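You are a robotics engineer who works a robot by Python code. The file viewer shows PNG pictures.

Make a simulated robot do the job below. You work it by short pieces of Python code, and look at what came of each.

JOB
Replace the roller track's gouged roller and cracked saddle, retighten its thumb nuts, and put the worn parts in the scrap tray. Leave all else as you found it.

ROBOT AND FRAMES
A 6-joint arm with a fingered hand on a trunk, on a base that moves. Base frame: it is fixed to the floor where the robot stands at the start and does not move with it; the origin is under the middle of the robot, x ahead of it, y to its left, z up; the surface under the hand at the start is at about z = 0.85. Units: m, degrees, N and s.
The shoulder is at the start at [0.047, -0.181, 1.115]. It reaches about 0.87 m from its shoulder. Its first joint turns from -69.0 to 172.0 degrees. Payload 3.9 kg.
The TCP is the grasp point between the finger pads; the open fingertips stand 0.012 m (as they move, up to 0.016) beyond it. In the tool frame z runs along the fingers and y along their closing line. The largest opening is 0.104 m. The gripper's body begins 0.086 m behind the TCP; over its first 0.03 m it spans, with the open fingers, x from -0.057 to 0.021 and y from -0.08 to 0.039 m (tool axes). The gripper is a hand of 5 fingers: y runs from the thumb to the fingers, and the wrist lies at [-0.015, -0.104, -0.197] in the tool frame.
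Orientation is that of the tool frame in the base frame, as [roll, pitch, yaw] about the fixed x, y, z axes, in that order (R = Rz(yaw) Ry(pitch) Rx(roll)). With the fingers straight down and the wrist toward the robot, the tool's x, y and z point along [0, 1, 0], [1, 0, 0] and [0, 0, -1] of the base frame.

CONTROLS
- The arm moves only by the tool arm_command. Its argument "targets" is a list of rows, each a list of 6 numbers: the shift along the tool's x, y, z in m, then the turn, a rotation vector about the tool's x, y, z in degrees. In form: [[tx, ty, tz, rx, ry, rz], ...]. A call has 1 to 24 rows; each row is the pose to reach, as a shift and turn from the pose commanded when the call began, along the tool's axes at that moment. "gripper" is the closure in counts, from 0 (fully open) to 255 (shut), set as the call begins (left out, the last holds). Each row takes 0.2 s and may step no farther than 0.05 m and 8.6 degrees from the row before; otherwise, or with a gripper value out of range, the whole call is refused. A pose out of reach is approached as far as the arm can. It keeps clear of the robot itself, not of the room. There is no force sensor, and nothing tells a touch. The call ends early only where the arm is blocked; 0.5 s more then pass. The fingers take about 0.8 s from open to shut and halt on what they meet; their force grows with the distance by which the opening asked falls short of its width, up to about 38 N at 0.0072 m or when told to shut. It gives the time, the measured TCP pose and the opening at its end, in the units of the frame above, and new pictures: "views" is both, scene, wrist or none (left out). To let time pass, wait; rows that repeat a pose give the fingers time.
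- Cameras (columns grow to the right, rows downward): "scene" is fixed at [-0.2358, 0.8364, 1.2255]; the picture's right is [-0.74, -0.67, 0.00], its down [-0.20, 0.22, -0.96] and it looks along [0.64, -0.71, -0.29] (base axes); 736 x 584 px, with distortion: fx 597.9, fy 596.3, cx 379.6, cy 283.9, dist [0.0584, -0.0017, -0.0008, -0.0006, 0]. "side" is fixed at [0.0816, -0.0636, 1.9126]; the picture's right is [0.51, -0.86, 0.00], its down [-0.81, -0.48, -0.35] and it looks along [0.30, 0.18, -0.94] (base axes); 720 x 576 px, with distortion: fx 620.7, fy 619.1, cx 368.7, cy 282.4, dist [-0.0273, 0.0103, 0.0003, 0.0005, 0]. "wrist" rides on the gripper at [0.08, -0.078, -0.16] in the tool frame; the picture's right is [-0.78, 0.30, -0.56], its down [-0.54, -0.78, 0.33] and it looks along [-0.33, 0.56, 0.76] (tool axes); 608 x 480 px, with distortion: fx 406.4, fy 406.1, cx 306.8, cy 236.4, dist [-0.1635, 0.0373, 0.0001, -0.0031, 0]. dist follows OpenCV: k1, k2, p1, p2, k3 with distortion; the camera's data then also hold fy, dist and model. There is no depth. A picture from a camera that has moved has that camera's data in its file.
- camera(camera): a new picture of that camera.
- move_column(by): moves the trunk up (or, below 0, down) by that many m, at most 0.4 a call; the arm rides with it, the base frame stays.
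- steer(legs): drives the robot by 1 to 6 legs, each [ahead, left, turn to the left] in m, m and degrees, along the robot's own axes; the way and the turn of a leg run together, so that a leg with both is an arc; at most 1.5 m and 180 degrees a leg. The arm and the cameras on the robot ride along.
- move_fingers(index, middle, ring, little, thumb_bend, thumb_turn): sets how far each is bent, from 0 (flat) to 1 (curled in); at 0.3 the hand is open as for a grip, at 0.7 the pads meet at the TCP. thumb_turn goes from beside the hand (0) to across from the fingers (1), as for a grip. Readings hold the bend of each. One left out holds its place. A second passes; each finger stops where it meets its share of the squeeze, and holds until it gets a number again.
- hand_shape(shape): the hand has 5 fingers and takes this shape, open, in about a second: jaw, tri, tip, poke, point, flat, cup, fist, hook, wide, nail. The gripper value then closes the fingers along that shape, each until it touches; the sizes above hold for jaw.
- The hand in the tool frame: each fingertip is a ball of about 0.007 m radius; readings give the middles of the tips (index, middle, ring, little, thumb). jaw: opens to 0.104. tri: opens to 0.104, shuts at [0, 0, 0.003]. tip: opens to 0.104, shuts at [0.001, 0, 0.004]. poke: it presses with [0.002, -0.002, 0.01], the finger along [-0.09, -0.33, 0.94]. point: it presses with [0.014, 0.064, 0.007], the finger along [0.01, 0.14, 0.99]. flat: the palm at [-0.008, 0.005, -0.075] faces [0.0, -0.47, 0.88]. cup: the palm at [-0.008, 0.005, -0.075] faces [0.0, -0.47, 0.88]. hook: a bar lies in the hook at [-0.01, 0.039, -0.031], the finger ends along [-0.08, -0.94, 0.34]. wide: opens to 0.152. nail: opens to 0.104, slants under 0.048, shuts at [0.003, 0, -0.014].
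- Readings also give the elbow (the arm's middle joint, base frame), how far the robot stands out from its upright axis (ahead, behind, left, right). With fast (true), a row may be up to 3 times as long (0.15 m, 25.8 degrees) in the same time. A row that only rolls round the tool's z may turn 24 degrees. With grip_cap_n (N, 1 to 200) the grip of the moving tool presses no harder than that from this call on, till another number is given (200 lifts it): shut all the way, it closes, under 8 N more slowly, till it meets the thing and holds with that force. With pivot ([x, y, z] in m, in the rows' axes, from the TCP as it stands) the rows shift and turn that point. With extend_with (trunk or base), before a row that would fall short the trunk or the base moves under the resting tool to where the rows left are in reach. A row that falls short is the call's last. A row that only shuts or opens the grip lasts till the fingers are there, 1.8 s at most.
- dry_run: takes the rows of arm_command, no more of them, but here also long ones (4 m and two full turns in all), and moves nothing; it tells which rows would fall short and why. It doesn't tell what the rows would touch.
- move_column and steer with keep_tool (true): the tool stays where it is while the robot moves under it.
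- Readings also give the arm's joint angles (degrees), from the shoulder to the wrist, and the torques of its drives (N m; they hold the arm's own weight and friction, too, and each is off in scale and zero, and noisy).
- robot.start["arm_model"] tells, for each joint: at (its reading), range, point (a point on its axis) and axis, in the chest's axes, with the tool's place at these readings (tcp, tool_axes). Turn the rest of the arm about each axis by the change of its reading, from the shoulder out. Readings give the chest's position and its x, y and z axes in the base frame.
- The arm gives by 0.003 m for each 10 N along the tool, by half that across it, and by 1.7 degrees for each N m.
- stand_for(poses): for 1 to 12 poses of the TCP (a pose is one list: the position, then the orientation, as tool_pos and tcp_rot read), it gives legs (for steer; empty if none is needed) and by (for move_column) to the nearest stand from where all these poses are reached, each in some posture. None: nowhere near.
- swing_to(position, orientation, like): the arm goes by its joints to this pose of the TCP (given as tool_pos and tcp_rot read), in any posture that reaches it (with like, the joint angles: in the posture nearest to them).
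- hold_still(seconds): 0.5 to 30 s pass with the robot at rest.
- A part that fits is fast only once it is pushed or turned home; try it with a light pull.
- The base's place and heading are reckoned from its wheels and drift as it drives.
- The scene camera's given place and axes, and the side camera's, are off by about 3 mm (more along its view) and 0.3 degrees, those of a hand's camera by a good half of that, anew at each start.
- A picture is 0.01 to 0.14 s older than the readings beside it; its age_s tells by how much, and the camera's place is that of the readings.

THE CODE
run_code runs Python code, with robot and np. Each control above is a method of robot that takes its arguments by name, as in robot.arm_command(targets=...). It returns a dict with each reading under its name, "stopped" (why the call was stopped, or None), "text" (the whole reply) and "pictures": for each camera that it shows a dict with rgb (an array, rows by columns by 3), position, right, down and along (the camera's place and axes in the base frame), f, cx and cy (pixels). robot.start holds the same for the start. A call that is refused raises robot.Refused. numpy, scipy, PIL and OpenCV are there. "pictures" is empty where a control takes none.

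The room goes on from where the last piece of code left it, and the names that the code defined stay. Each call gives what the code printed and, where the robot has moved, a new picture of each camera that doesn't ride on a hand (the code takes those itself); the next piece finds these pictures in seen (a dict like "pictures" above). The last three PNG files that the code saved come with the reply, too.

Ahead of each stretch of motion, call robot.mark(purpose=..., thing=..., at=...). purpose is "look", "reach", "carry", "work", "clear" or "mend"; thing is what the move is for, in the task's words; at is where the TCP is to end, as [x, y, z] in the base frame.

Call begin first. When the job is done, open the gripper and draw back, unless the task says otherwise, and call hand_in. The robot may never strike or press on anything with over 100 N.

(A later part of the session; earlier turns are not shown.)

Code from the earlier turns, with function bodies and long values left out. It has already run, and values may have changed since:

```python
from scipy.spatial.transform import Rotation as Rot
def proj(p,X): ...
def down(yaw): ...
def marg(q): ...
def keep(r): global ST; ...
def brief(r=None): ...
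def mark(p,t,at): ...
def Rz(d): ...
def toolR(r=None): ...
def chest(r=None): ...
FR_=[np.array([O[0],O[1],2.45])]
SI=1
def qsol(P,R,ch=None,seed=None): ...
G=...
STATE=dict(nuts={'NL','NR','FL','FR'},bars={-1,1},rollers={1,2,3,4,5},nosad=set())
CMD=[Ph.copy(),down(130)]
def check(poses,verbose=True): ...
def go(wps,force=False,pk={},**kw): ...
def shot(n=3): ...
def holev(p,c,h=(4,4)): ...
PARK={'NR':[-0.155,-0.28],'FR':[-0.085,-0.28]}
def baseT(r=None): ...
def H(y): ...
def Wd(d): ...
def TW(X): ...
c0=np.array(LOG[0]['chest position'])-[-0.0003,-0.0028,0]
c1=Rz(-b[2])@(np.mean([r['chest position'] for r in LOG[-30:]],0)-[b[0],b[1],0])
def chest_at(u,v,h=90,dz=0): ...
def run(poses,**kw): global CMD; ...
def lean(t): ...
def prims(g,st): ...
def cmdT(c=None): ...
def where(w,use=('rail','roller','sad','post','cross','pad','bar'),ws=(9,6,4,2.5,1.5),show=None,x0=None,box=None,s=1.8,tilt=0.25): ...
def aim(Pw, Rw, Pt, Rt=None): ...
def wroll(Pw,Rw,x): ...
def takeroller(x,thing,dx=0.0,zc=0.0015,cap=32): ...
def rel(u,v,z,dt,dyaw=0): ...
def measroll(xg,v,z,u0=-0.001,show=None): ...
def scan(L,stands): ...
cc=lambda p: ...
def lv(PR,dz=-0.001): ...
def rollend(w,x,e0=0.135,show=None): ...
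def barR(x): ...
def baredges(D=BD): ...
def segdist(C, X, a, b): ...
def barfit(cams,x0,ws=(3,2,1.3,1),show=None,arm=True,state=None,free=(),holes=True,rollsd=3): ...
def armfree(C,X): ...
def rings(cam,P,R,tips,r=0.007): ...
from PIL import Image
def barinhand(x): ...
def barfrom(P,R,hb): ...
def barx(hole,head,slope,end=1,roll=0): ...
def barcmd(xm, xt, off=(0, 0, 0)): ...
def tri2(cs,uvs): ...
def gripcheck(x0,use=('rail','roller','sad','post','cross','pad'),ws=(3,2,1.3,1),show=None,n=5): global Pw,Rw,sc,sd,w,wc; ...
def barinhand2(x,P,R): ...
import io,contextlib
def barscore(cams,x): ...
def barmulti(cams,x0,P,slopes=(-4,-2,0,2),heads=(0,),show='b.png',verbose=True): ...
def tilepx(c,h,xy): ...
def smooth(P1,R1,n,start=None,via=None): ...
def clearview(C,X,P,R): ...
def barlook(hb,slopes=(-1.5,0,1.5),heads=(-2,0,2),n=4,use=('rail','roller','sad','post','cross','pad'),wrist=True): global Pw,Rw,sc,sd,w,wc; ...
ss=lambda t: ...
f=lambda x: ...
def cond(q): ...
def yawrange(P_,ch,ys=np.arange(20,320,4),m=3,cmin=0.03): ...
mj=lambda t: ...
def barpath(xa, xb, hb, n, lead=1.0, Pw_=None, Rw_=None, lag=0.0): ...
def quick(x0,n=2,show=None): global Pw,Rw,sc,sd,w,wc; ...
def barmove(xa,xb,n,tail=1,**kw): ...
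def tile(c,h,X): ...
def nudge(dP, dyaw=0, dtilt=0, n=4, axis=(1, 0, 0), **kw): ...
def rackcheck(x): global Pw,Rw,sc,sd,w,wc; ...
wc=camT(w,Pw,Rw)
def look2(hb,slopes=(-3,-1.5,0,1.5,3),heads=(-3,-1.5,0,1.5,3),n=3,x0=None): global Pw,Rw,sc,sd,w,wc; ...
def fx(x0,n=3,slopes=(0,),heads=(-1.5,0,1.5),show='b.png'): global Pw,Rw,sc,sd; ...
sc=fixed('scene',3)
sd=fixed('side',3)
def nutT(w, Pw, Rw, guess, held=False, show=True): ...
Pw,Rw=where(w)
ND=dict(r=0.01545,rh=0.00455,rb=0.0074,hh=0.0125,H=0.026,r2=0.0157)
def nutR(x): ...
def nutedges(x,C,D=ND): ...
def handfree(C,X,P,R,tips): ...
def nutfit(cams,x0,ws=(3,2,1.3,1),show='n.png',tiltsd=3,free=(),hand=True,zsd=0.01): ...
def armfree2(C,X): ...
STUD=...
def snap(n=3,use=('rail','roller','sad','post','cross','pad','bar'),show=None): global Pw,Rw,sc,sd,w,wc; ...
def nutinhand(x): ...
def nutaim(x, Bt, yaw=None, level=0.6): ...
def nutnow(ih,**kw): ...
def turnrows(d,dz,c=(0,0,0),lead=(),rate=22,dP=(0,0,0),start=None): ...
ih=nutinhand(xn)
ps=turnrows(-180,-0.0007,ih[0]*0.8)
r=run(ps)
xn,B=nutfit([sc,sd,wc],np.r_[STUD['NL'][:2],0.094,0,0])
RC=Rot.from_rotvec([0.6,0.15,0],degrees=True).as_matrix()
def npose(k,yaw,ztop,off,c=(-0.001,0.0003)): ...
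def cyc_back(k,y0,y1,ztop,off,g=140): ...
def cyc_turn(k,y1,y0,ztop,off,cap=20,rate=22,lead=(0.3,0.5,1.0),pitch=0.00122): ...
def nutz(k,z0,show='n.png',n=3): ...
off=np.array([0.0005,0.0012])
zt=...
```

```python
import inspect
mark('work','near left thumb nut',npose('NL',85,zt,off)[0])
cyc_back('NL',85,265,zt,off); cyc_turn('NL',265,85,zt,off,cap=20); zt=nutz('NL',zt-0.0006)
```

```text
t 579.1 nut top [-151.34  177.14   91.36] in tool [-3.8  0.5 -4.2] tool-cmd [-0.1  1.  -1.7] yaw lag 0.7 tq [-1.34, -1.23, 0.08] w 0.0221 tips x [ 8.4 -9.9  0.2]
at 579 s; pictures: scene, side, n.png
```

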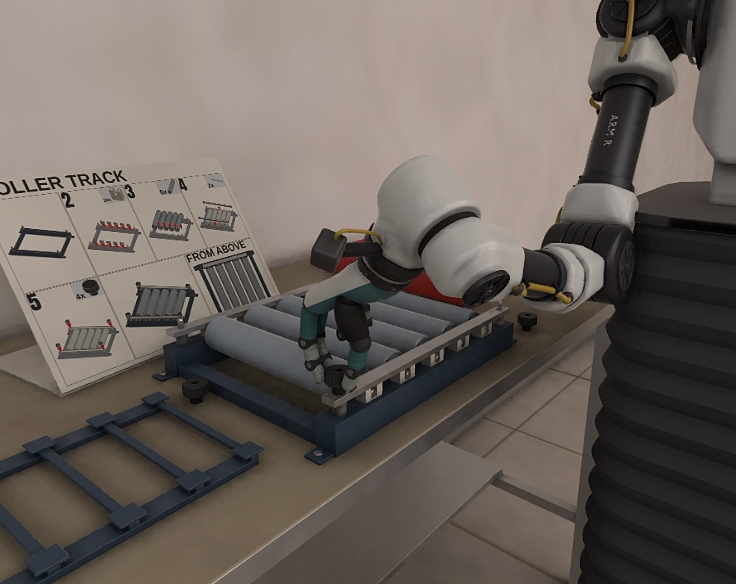

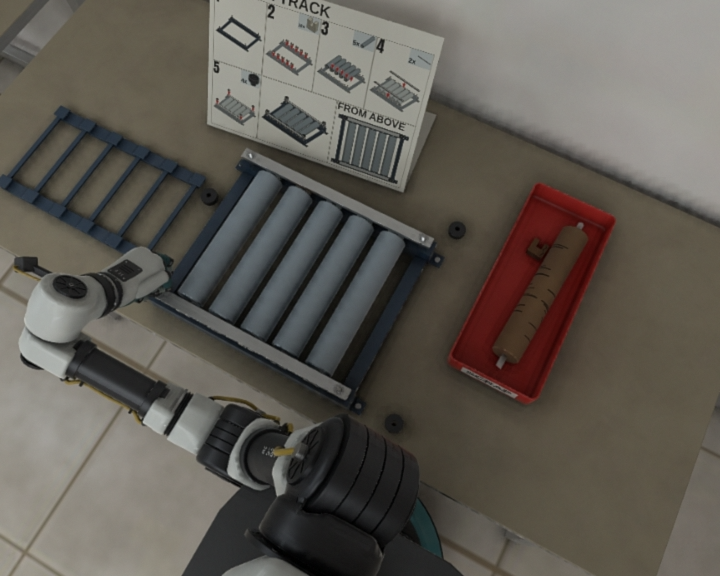

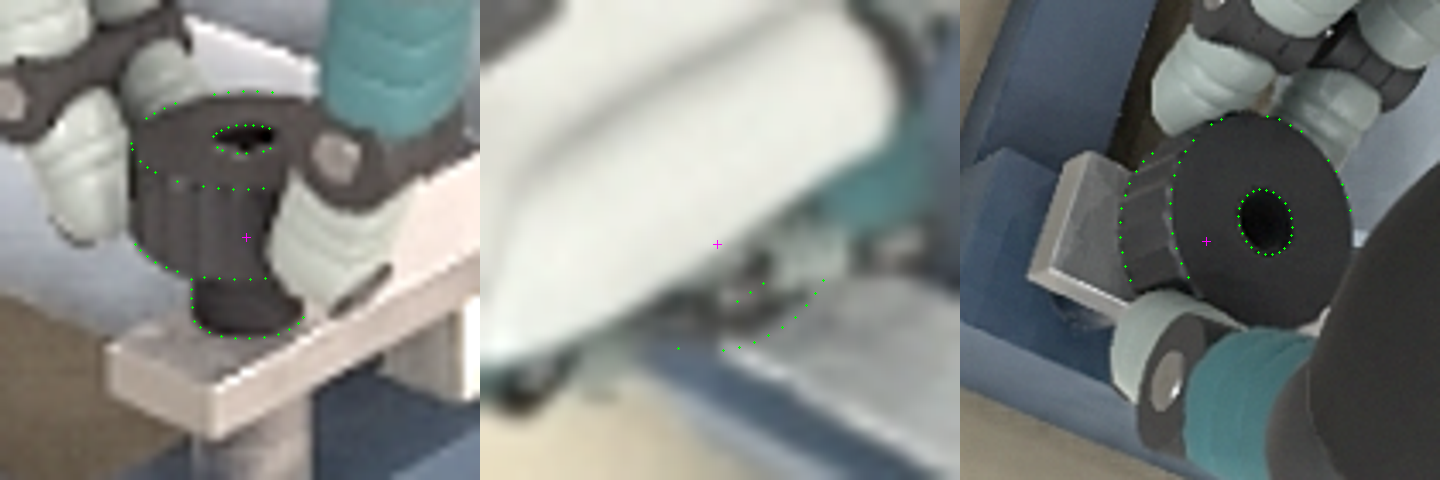

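```python
cyc_back('NL',85,265,zt,off); cyc_turn('NL',265,85,zt,off,cap=20); zt=nutz('NL',zt-0.0006)
```

```text
t 584.8 nut top [-151.58  177.51   91.21] in tool [-1.6  0.1 -5.6] tool-cmd [-0.1 -0.9 -2.2] yaw lag 0.5 tq [-0.96, -0.22, 0.14] w 0.0225 tips x [  9.2 -10.    1.2]
at 585 s; pictures: scene, side, n.png
```

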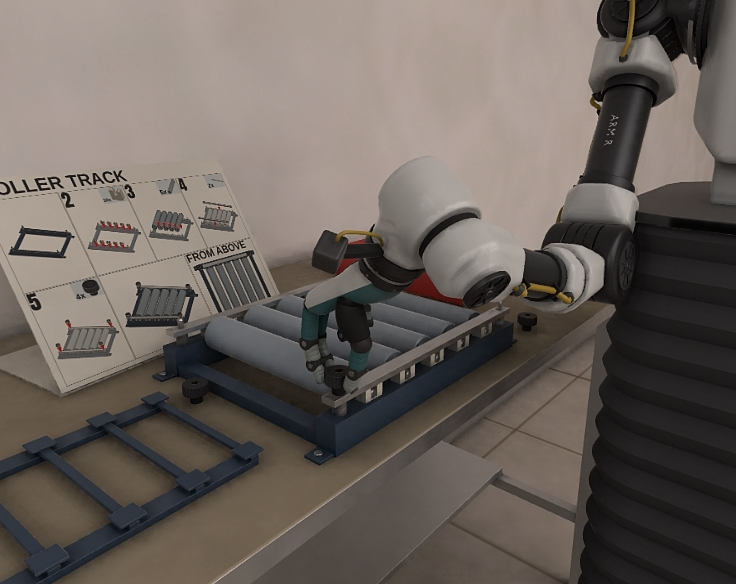

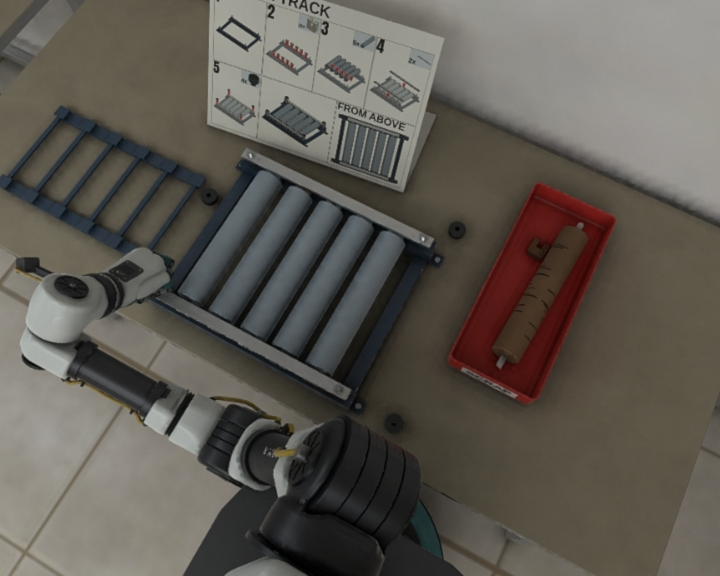

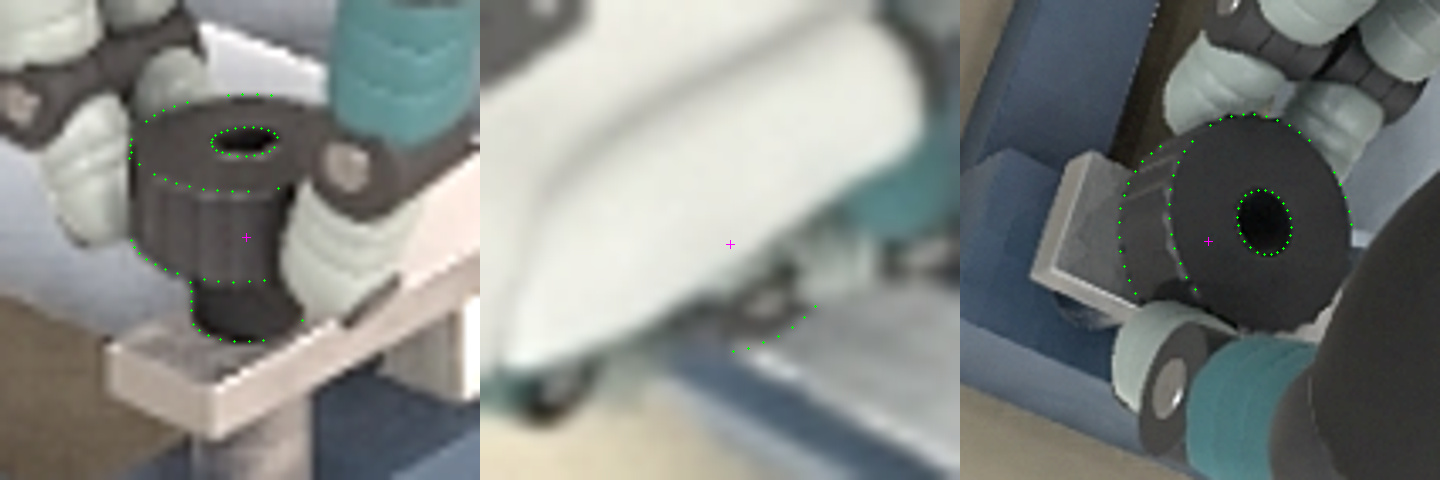

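```python
wc_prev=wc; sc_prev=sc
cyc_back('NL',85,265,zt,off); cyc_turn('NL',265,85,zt,off,cap=20); zt=nutz('NL',zt-0.0006)
```

```text
t 590.8 nut top [-151.95  177.78   90.7 ] in tool [-0.4 -0.3 -6.1] tool-cmd [-0.2 -1.9 -3. ] yaw lag 0.7 tq [-1.35, 0.3, 0.24] w 0.0232 tips x [ 9.6 -9.7  0.4]
at 591 s; pictures: scene, side, n.png
```

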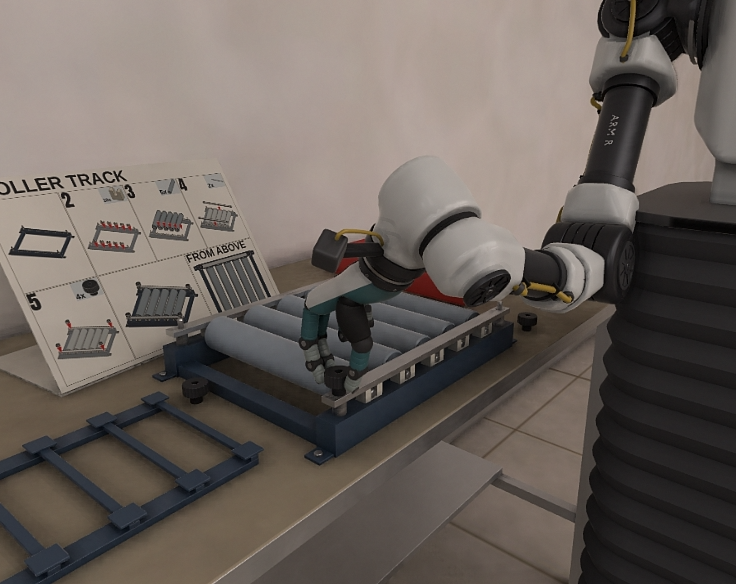

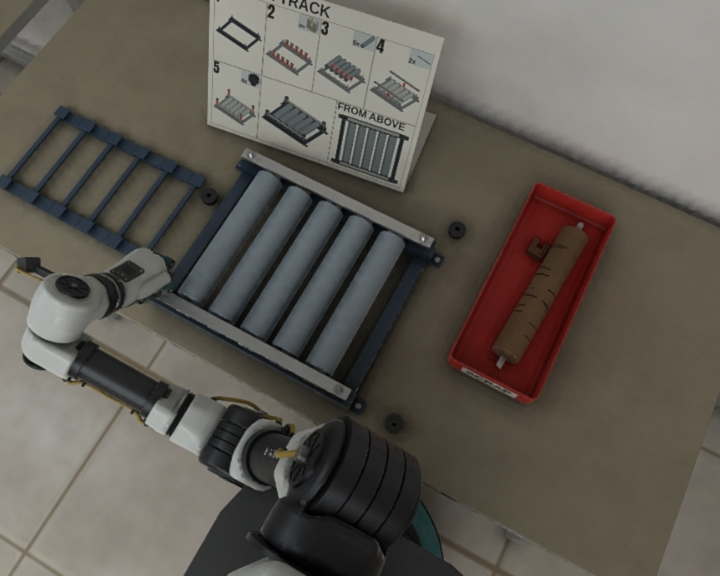

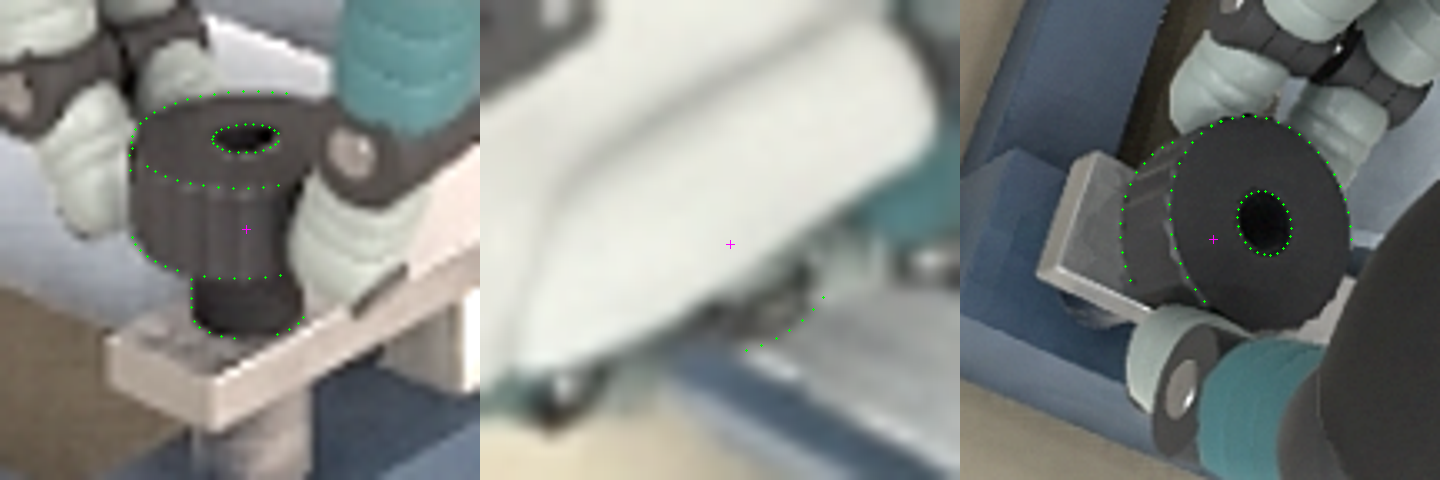

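```python
cyc_back('NL',85,265,zt+0.001,off); cyc_turn('NL',265,85,zt+0.001,off,cap=30,rate=20); zt=nutz('NL',zt-0.0004); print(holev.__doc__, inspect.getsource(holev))
```

```text
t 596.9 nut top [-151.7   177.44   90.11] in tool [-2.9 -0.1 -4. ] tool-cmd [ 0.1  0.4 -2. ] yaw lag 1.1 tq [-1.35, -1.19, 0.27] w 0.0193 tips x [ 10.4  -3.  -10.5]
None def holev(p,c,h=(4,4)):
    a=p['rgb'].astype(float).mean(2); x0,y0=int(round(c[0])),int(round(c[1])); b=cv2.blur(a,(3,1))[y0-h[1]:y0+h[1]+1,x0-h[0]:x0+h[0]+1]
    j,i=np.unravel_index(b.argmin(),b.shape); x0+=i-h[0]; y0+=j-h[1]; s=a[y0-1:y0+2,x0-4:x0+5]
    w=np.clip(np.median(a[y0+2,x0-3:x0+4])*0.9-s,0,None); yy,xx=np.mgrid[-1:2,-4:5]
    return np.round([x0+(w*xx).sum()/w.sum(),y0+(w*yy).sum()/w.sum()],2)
at 597 s; pictures: scene, side, n.png
```

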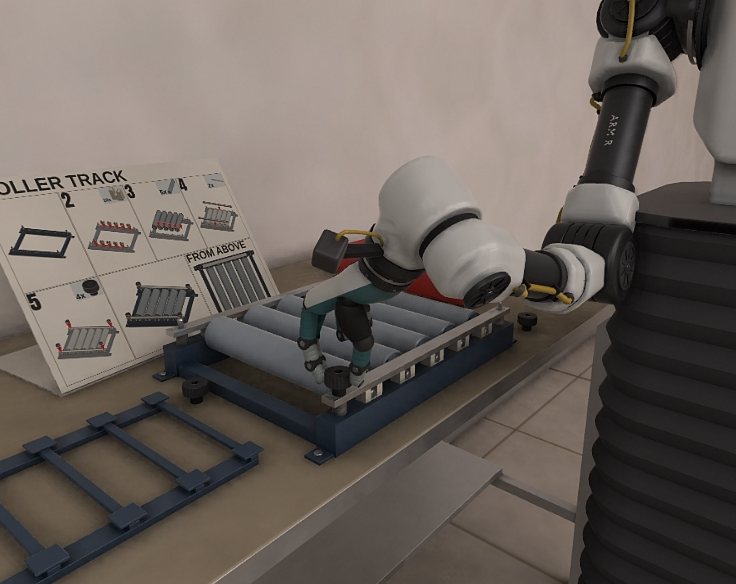

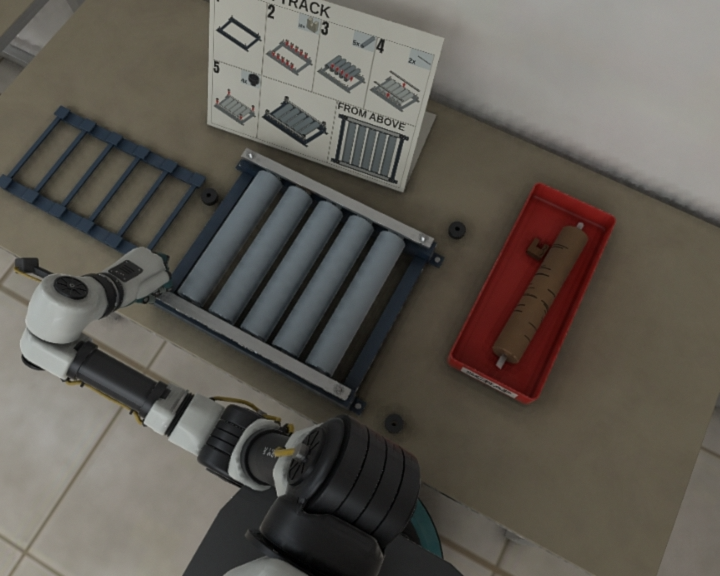

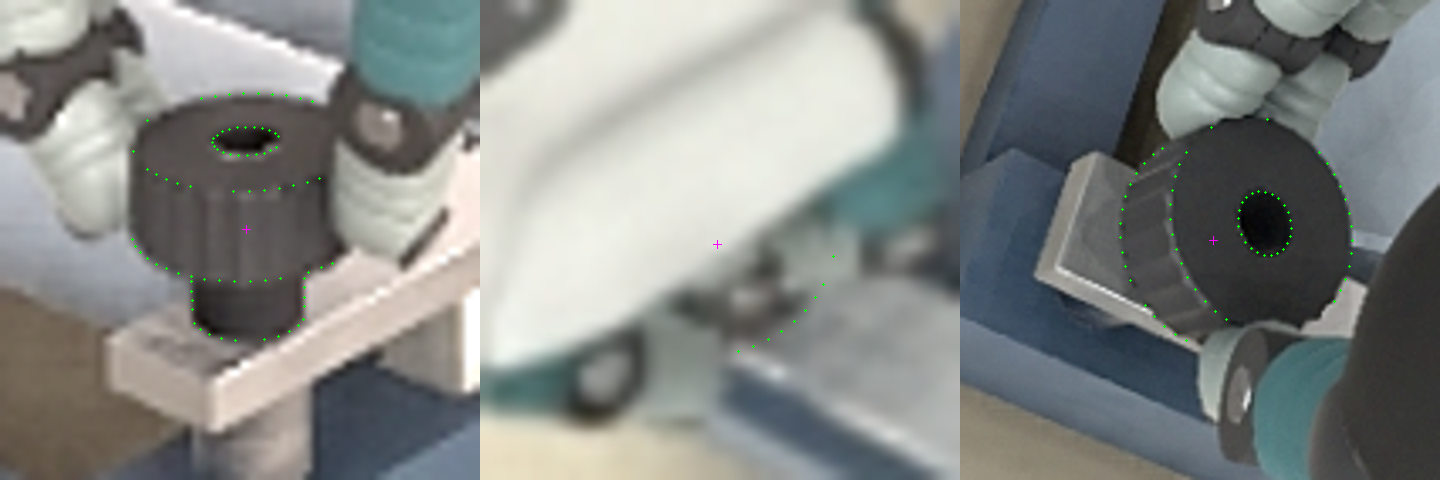

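```python
print('hole',holev(sc,(338,370.8)))
print(ND)
from scipy.ndimage import map_coordinates
def unwrap(c,top,r=None,a0=None,span=75):
    r=r or ND.get('R',0.0155); d=c['position']-top; a0=np.degrees(np.arctan2(d[1],d[0])) if a0 is None else a0
    A=np.radians(a0+np.arange(-span,span,0.25)); Zs=np.arange(0.003,-0.016,-0.0001)
    X=np.stack([top[0]+r*np.cos(A)[None]+0*Zs[:,None],top[1]+r*np.sin(A)[None]+0*Zs[:,None],top[2]+Zs[:,None]+0*A[None]],-1)
    uv=proj(c,X.reshape(-1,3)).reshape(len(Zs),len(A),2); g=c['rgb'].astype(float).mean(2)
    return map_coordinates(g,[uv[...,1],uv[...,0]],order=3,mode='nearest'),a0
snap(6); topNL=np.array([-0.1517,0.17744,0.0901])
U0=[unwrap(c,topNL) for c in (wc,sc)]
def showU(Us,name='u.png'):
    a=np.vstack([np.clip((u-25)*3.2,0,255) for u,_ in Us]).astype(np.uint8); Image.fromarray(a).resize((a.shape[1]*2,a.shape[0]*1),Image.BICUBIC).save(name)
showU(U0); print([a for _,a in U0]); wc0,sc0=wc,sc
```

```text
hole [338.34 371.42]
{'r': 0.01545, 'rh': 0.00455, 'rb': 0.0077, 'hh': 0.0131, 'H': 0.026, 'r2': 0.0157}
tool in track mm [-151.3  180.4   86.1] minus command [ 0.1  0.3 -2. ] rot-cmd [-0.44 -0.84  1.03] minus reading [-0.6 -0.7  0.9] n 529 med 0.27
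[np.float64(130.32088679547496), np.float64(134.1130321740798)]
at 597 s; pictures: u.png
```

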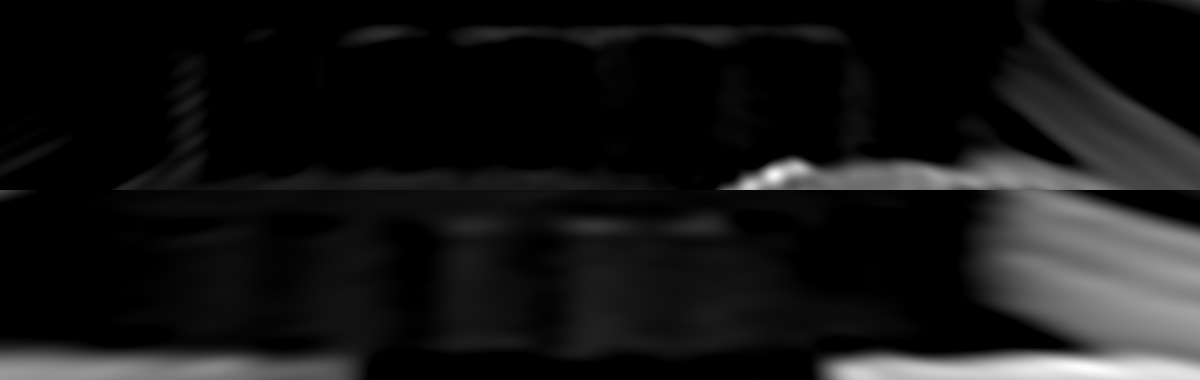

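```python
def showU(Us,name='u.png'):
    rows=[]
    for u,_ in Us:
        m=u[60:140,100:480]; lo,hi=np.percentile(m,2),np.percentile(m,99); rows.append(np.clip((u-lo)/(hi-lo)*200+20,0,255))
    a=np.vstack(rows).astype(np.uint8); Image.fromarray(a).resize((a.shape[1]*2,a.shape[0]*1),Image.BICUBIC).save(name)
zt=0.0903
cyc_back('NL',85,130,zt+0.001,off); cyc_turn('NL',130,85,zt+0.001,off,cap=30,rate=10,lead=(0.2,0.3,0.4,0.6),pitch=0); z_=nutz('NL',zt,n=6)
U1=[unwrap(c,topNL,a0=a) for c,(_,a) in zip((wc,sc),U0)]; showU([U0[0],U1[0],U0[1],U1[1]]); print('hole',holev(sc,(338,370.8)))
```

```text
t 601.1 nut top [-151.61  177.41   90.03] in tool [-3.6  0.4 -5. ] tool-cmd [-0.3  1.  -3.3] yaw lag 1.4 tq [-0.86, 0.32, 0.37] w 0.0195 tips x [  8.3 -11.4  -9. ]
hole [338.9 371. ]
at 601 s; pictures: scene, side, n.png, u.png
```

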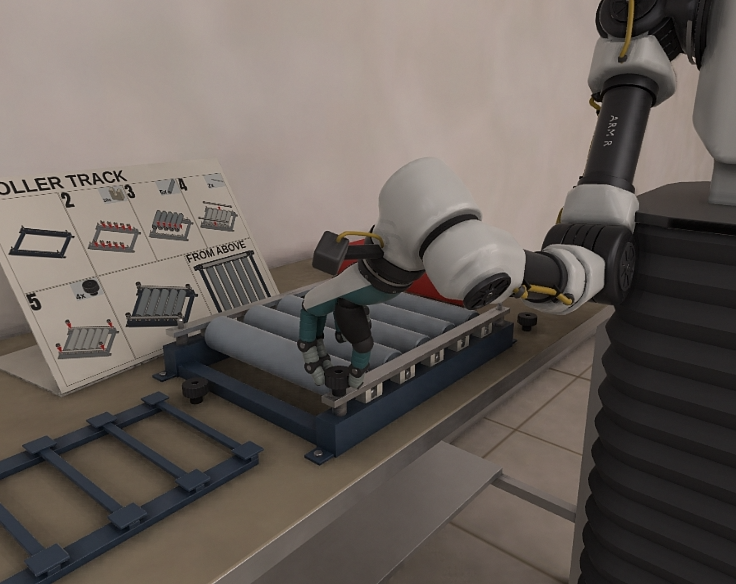

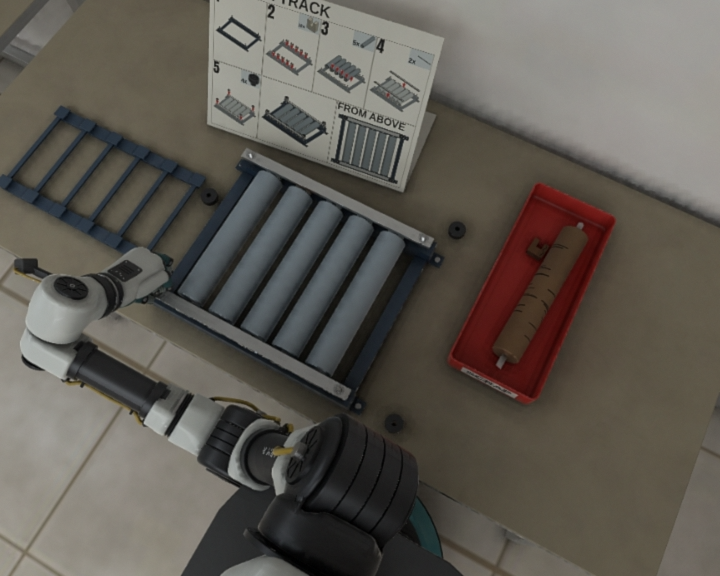

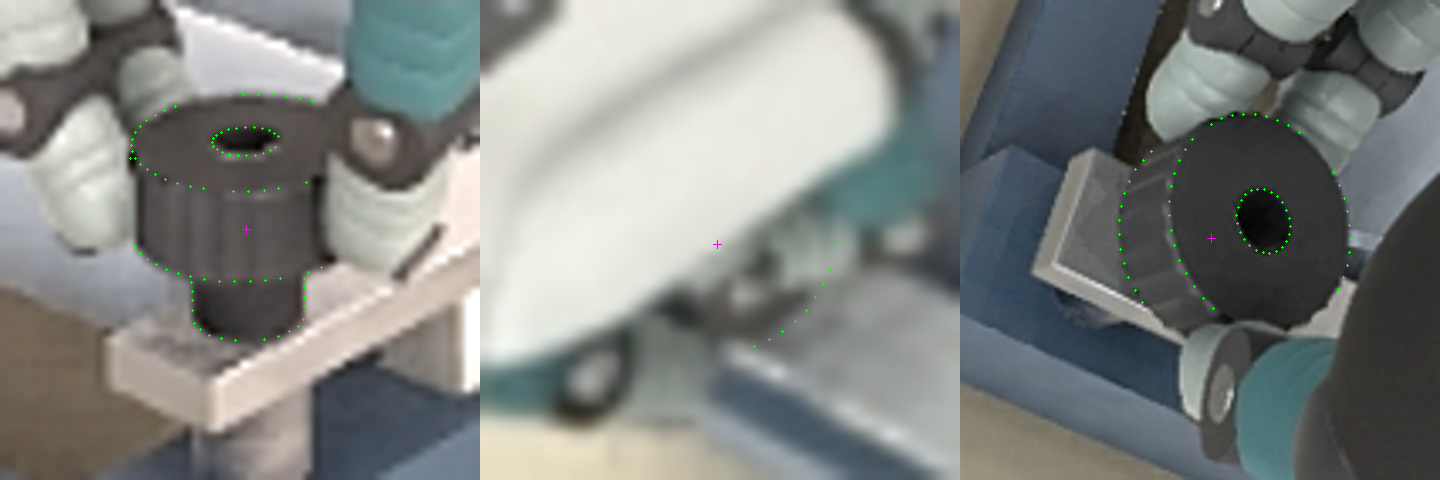

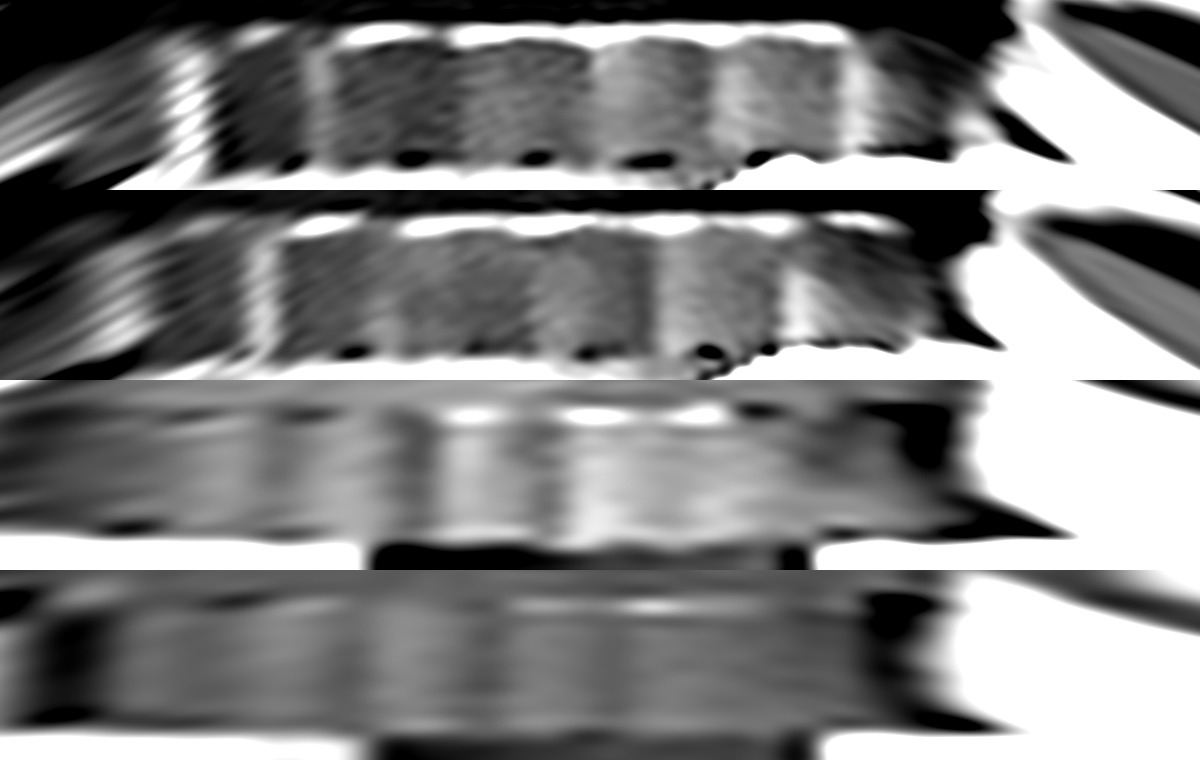

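```python
for y in (85,80,75,70,65,60,50):
    P,R=npose('NL',y,zt+0.001,off); q=qsol(P,R[None],chest()); print(y,q.round(0),marg(q).round(1),cond(q).round(3))
print(ST['joint angles'] if 'joint angles' in ST else ST.keys()); print(ST['joint torques']); print(np.array(ST['fingertips'])*1e3)
print(robot.start['arm_model'])
```

```text
85 [[  26.   -4.    0.   83.  -42. -108.   83.]] [7.2] [0.143]
80 [[  27.   -4.    0.   81.  -42. -110.   88.]] [4.9] [0.139]
75 [[  29.   -3.    0.   78.  -42. -113.   92.]] [2.5] [0.135]
70 [[  31.   -3.    0.   76.  -41. -115.   97.]] [0.1] [0.131]
65 [[  32.   -3.    0.   73.  -40. -117.  102.]] [-2.2] [0.127]
60 [[  34.   -3.    0.   71.  -38. -119.  107.]] [-4.4] [0.123]
50 [[  37.   -2.    0.   66.  -34. -124.  117.]] [-8.5] [0.114]
[25.5, -4.2, 0.0, 83.1, -43.7, -106.8, 81.9]
[10.46, -0.02, -0.56, 6.73, -0.86, 0.32, 0.37]
[[  8.3  16.6   4.7]
 [-11.4  18.3   3.8]
 [-23.6  -5.8 -64.8]
 [-35.9  -5.9 -69.9]
 [ -9.  -18.7   1.6]]
{'at': [6.24, 142.1, 0.0, 128.66, 100.25, -29.16, 52.16], 'range': [[-66.0, 170.0], [-23.0, 147.0], [0.0, 0.0], [2.0, 144.0], [-164.0, 164.0], [-115.0, 115.0], [-172.0, 172.0]], 'point': [[0.0385, -0.1082, 0.0013], [0.0384, -0.1779, 0.0015], [0.0298, -0.2386, 0.0795], [0.0393, -0.3804, 0.2649], [0.1364, -0.3576, 0.246], [0.3419, -0.3165, 0.1973], [0.3809, -0.3167, 0.1585]], 'axis': [[-0.0004, -1.0, 0.0031], [-0.9939, 0.0001, -0.1099], [0.0, 0.0, 0.0], [-0.0672, 0.7909, 0.6082], [0.8305, 0.3822, -0.4053], [0.5561, -0.611, 0.5634], [0.7095, -0.004, -0.7047]], 'slides': [False, False, False, False, False, False, False], 'tcp': [0.4734, -0.3025, 0.0168], 'tool_axes': [[0.0007, 1.0, -0.005], [0.9898, 0.0001, 0.1425], [0.1425, -0.005, -0.9898]]}
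at 601 s; pictures: none, as the robot has not moved
```

```python
run([npose('NL',y,zt+0.001,off) for y in (83,79,76)]); z_=nutz('NL',zt,n=6)
U2=[unwrap(c,topNL,a0=a) for c,(_,a) in zip((wc,sc),U0)]; showU([U0[0],U1[0],U2[0],U1[1],U2[1]]); print(ST['joint torques'])
```

```text
t 602.3 nut top [-151.8   177.76   90.17] in tool [ 0.7 -0.4 -5.2] tool-cmd [-0.2 -3.1 -3.4] yaw lag 1.8 tq [-0.9, 0.1, 0.61] w 0.0186 tips x [10.  -8.4 -8.2]
[11.61, 0.03, -0.67, 6.7, -0.9, 0.1, 0.61]
at 602 s; pictures: scene, side, n.png, u.png
```

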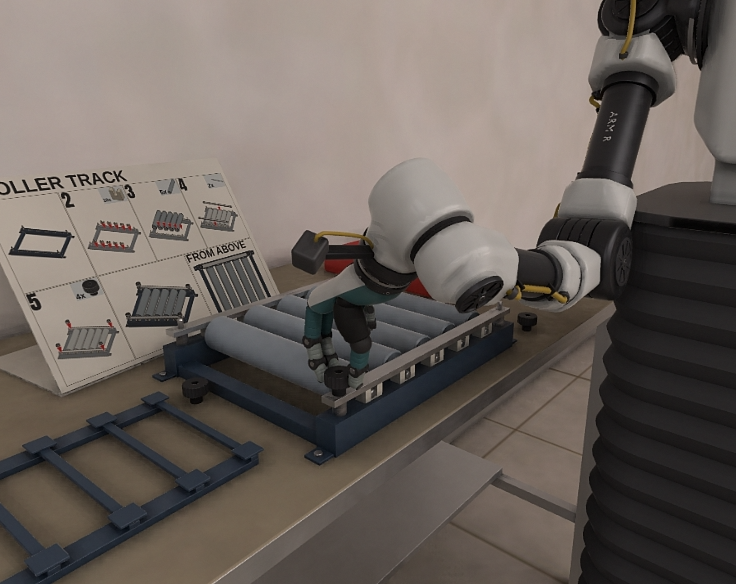

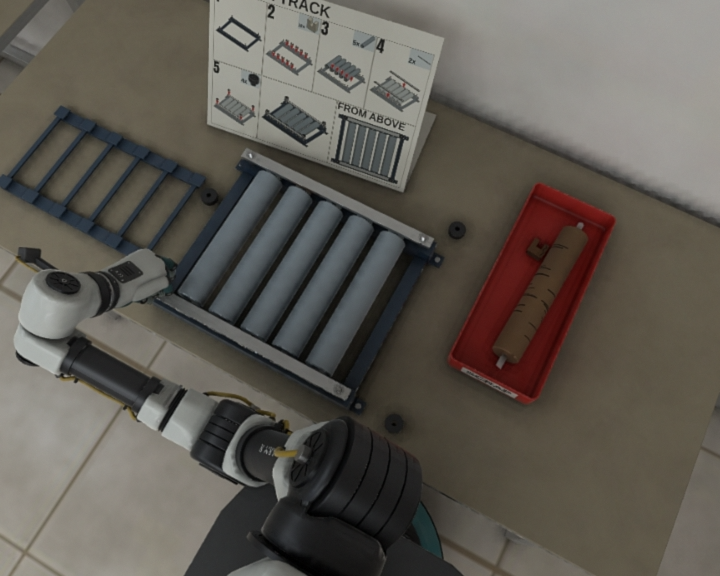

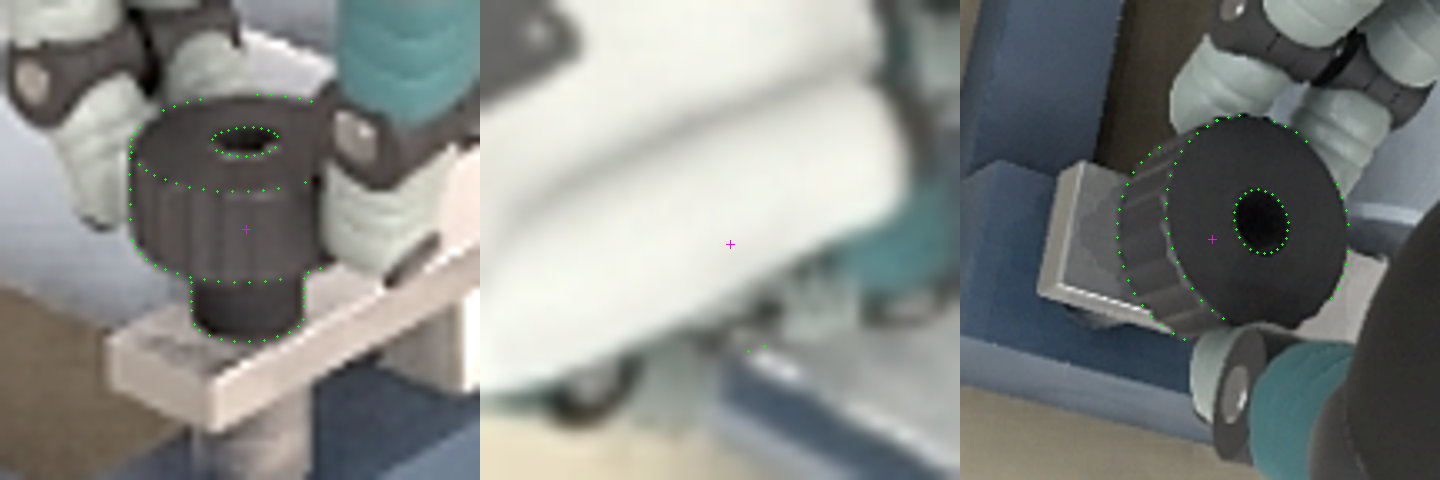

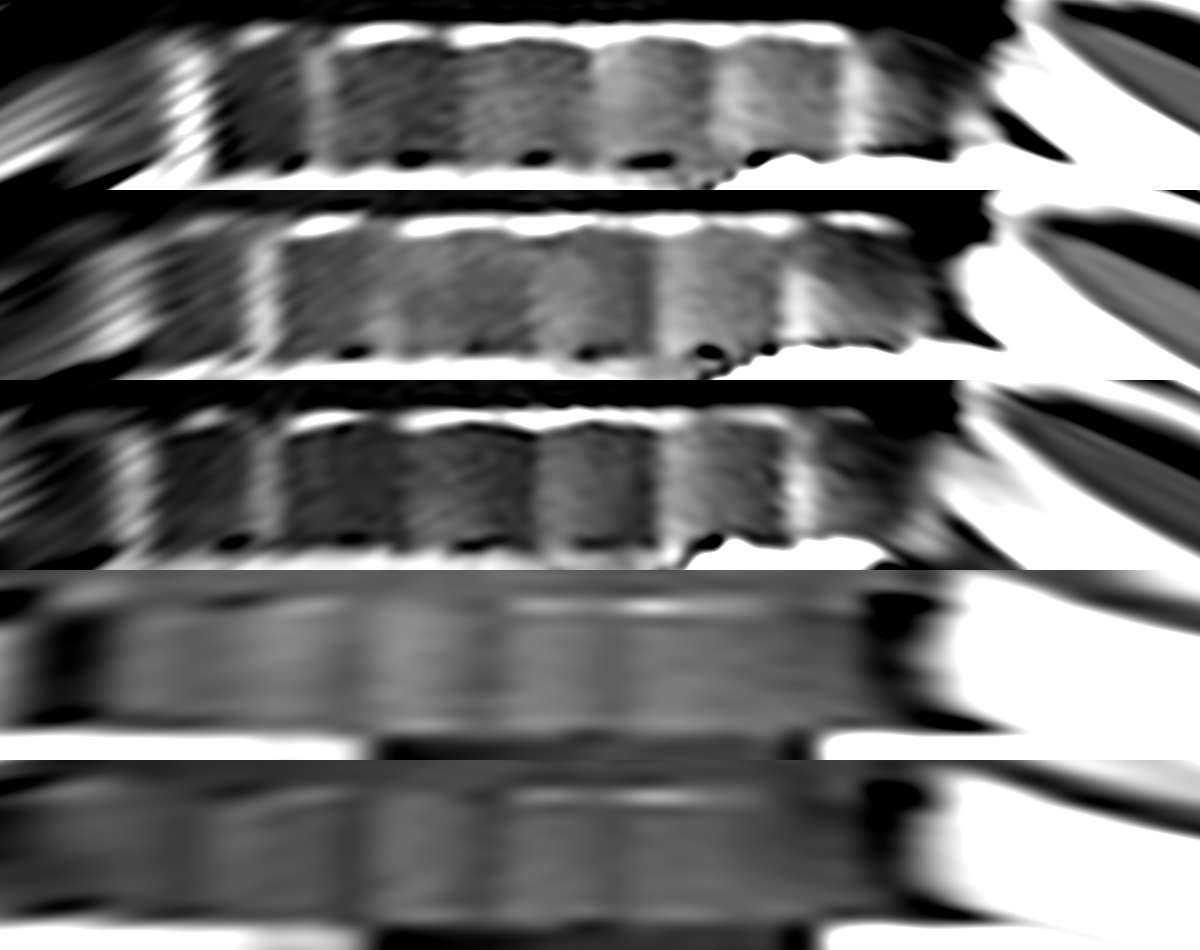

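```python
print(G); print(FR_[SI], H(92), H(200), RC)
ch=chest()
for z in (0.0,0.0): 
    print('stud FL',yawrange(np.r_[STUD['FL'][:2],0.088],ch),'park',yawrange(np.r_[PARK['FL'],0.023],ch)); break
for dz in (-0.1,-0.05,0,0.04):
    try:
        c2=chest_at(0.19+dz); print(dz,yawrange(np.r_[STUD['FL'][:2],0.088],c2))
    except Exception as e: print(e); break
```

```text
{'z0': 0.85, 'hr': np.float64(0.039950805180245186), 'un': np.float64(0.15194781138479127), 'vn': np.float64(0.1779016600673578), 'wr': np.float64(0.014657563147598156), 'lr': np.float64(0.19994213920314355), 'wb': np.float64(0.010319559976137763), 'lb': np.float64(0.19504659439758143), 'zb': np.float64(0.05722673193176901), 'tb': np.float64(0.007063289791167436), 'rr': np.float64(0.025103936783155312), 'za': np.float64(0.04589835683242099), 'lro': np.float64(0.13637327910777133), 'p': np.float64(0.06396449820704639), 'hn': np.float64(0.026083582920295067), 'rn': np.float64(0.015379342636167075), 'hh': 0.013, 'ws': np.float64(0.015129400539047724), 'ts': np.float64(0.008248684586228665), 'vc': np.float64(0.18476771559068367), 'wc': np.float64(0.011849460472304639), 'hc': np.float64(0.017645382335079108), 'ku': np.float64(-0.00967682160119488), 'kv': np.float64(0.2647880835711966), 'kp': np.float64(0.06601022985162074), 'kd': np.float64(0.08998490047742624), 'kz': np.float64(0.018), 'kpu': np.float64(0.011038640973138517), 'kpv': np.float64(0.0125), 'kth': 0.0, 'ktw': np.float64(0.00461990616045339), 'ktz': np.float64(0.012315349306406232), 'krw': np.float64(0.011937002464990933), 'krz': np.float64(0.007049809359673438), 'su': np.float64(-0.006544847235956064), 'sv': np.float64(0.49520160197777585), 'sz': np.float64(0.03244970608285736)}
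[0.3484 0.2627 3.3024] 95.30240492561113 203.30240492561114 [[ 1.      0.      0.0026]
 [ 0.      0.9999 -0.0105]
 [-0.0026  0.0105  0.9999]]
stud FL (60, 200) park (72, 212)
chest_at() missing 1 required positional argument: 'v'
at 602 s; pictures: none, as the robot has not moved
```

```python
print(baseT(),chest()[0],chest_at(-0.461,-0.294,90,0)[0],c0,c1)
import time; t0=time.time()
for dz in (-0.15,-0.1,-0.05,0,0.04):
    print('dz',dz,[ (v,yawrange(np.r_[STUD['FL'][:2],0.088],chest_at(-0.461,v,90,dz))) for v in (-0.45,-0.37,-0.294,-0.2,-0.1)])
print(time.time()-t0)
```

```text
[-0.4601 -0.2923 89.9976] [-0.0892 -0.0872  1.3144] [-0.0853 -0.0878  1.3124] [ 0.0095 -0.0012  1.1191] [-0.031  -0.0078  1.3124]
dz -0.15 [(-0.45, (120, 156)), (-0.37, (68, 196)), (-0.294, (72, 136)), (-0.2, (240, 244)), (-0.1, (0, 0))]
dz -0.1 [(-0.45, (0, 0)), (-0.37, (76, 192)), (-0.294, (40, 216)), (-0.2, (232, 248)), (-0.1, (0, 0))]
dz -0.05 [(-0.45, (0, 0)), (-0.37, (84, 184)), (-0.294, (48, 212)), (-0.2, (68, 100)), (-0.1, (268, 272))]
dz 0 [(-0.45, (0, 0)), (-0.37, (100, 172)), (-0.294, (60, 204)), (-0.2, (40, 124)), (-0.1, (244, 268))]
dz 0.04 [(-0.45, (0, 0)), (-0.37, (120, 156)), (-0.294, (72, 192)), (-0.2, (28, 220)), (-0.1, (48, 84))]
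1.4158904552459717
at 602 s; pictures: none, as the robot has not moved
```

```python
STATE['nuts']={'NL'}; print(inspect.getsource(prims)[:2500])
P0=CMD[0].copy(); Rg=Rz(FR_[SI][2])@RC@down(92)
mark('clear','near left thumb nut',P0+[0,0,0.03])
run([(P0+[0,0,0.0003],CMD[1]),(P0+[0,0,0.001],CMD[1]),(P0+[0,0,0.008],CMD[1]),(P0+[0,0,0.028],CMD[1])],gripper=140)
Ph=TW([0.060,0.222,0.057]); mark('reach','far left thumb nut',Ph-[0,0,0.034])
go([(TW([-0.10,0.20,0.122]),Rz(FR_[SI][2])@down(80)),(TW([0.045,0.222,0.095]),Rg),(Ph,Rg,0.025)])
w=shot(); Pw,Rw=where(w); X,im=nutT(w,Pw,Rw,[0.060,0.222,0.026]); im.save('n.png'); Image.fromarray(w['rgb'].astype(np.uint8)).save('w.png')
```

```text
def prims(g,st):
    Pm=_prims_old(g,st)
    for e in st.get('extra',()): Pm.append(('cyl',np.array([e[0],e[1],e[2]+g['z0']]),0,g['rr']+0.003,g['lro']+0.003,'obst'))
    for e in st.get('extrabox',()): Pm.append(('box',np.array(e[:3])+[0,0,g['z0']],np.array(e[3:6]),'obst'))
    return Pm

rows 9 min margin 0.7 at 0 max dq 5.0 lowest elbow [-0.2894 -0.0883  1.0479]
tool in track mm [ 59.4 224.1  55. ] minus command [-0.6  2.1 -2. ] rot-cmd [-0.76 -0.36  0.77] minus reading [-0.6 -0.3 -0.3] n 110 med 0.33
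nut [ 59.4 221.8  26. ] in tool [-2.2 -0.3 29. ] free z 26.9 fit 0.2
at 607 s; pictures: scene, side, n.png, w.png
```

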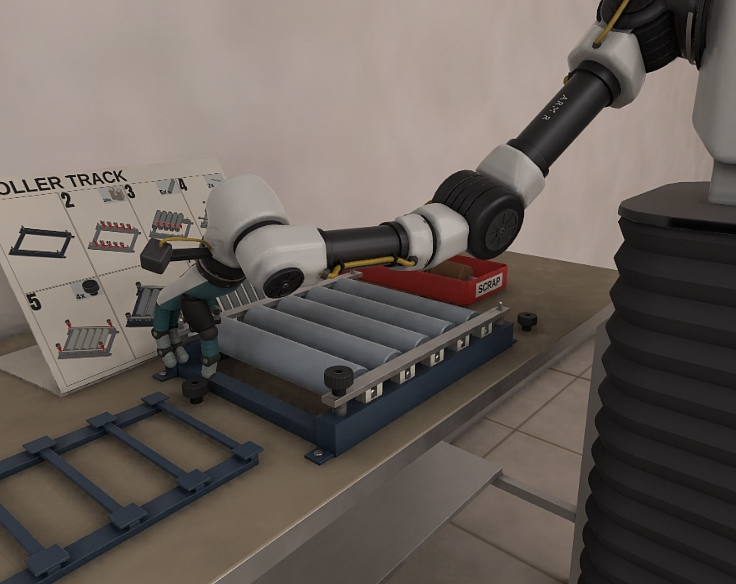

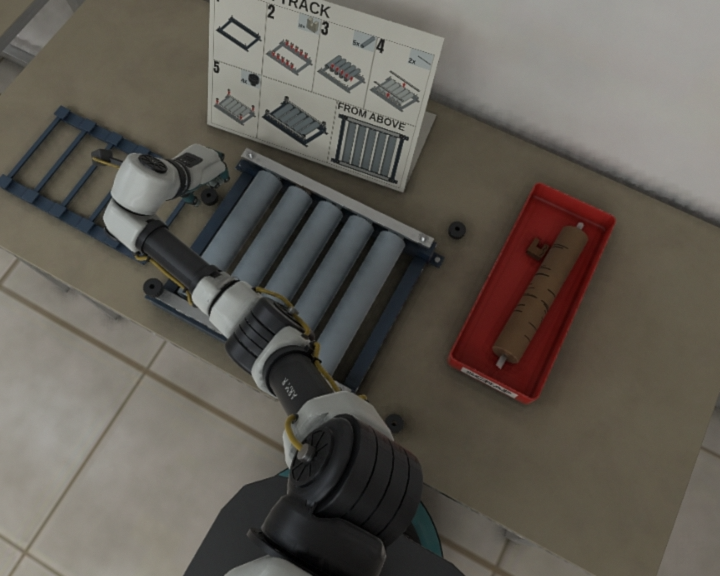

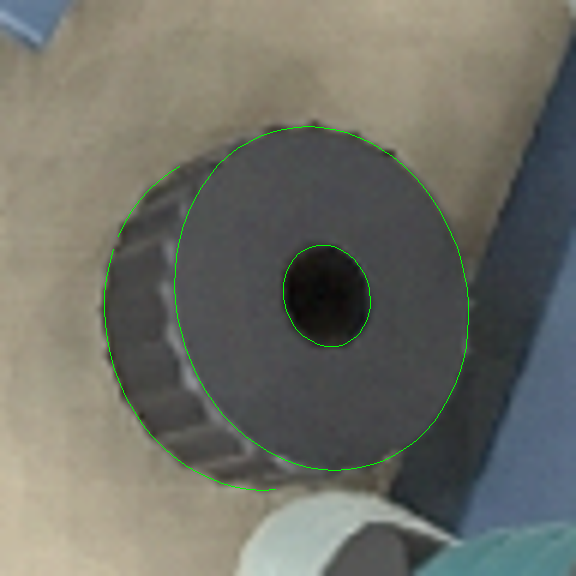

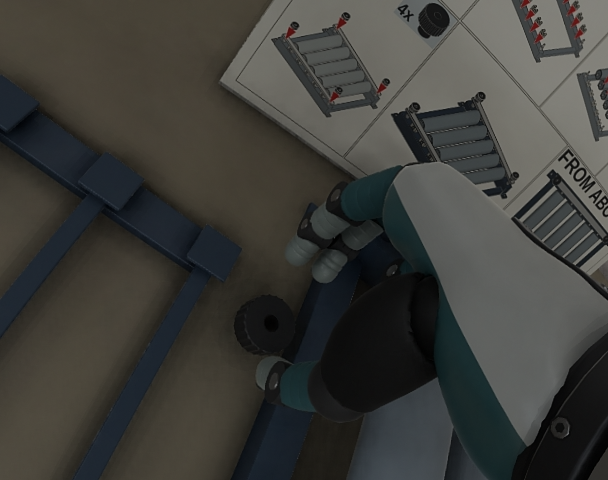

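```python
Rt=down(92); P,R=aim(Pw,Rw,X-[0,0,0.0028]-Rt@np.array([-0.0008,0.0002,0]),Rt)
ps=smooth(P,R,5); assert check(ps)>0; run(ps)
w=shot(); Pw,Rw=where(w); X,im=nutT(w,Pw,Rw,X); im.save('n.png'); print(np.array(ST['fingertips'])*1e3)
```

```text
rows 5 min margin 30.5 at 0 max dq 2.0 lowest elbow [-0.1638 -0.0836  1.0753]
tool in track mm [ 60.7 222.   23.2] minus command [ 1.   1.5 -1.9] rot-cmd [-0.77 -0.64  1.15] minus reading [-1.   0.2  0.9] n 96 med 0.33
nut [ 59.4 221.5  26. ] in tool [-0.5 -1.3 -2.8] free z 28.0 fit 0.26
[[  9.2  29.1   5. ]
 [ -9.5  29.9   4. ]
 [-25.4  -6.8 -54.8]
 [-36.   -8.2 -62.4]
 [ -0.3 -31.5   3.1]]
at 608 s; pictures: scene, side, n.png
```

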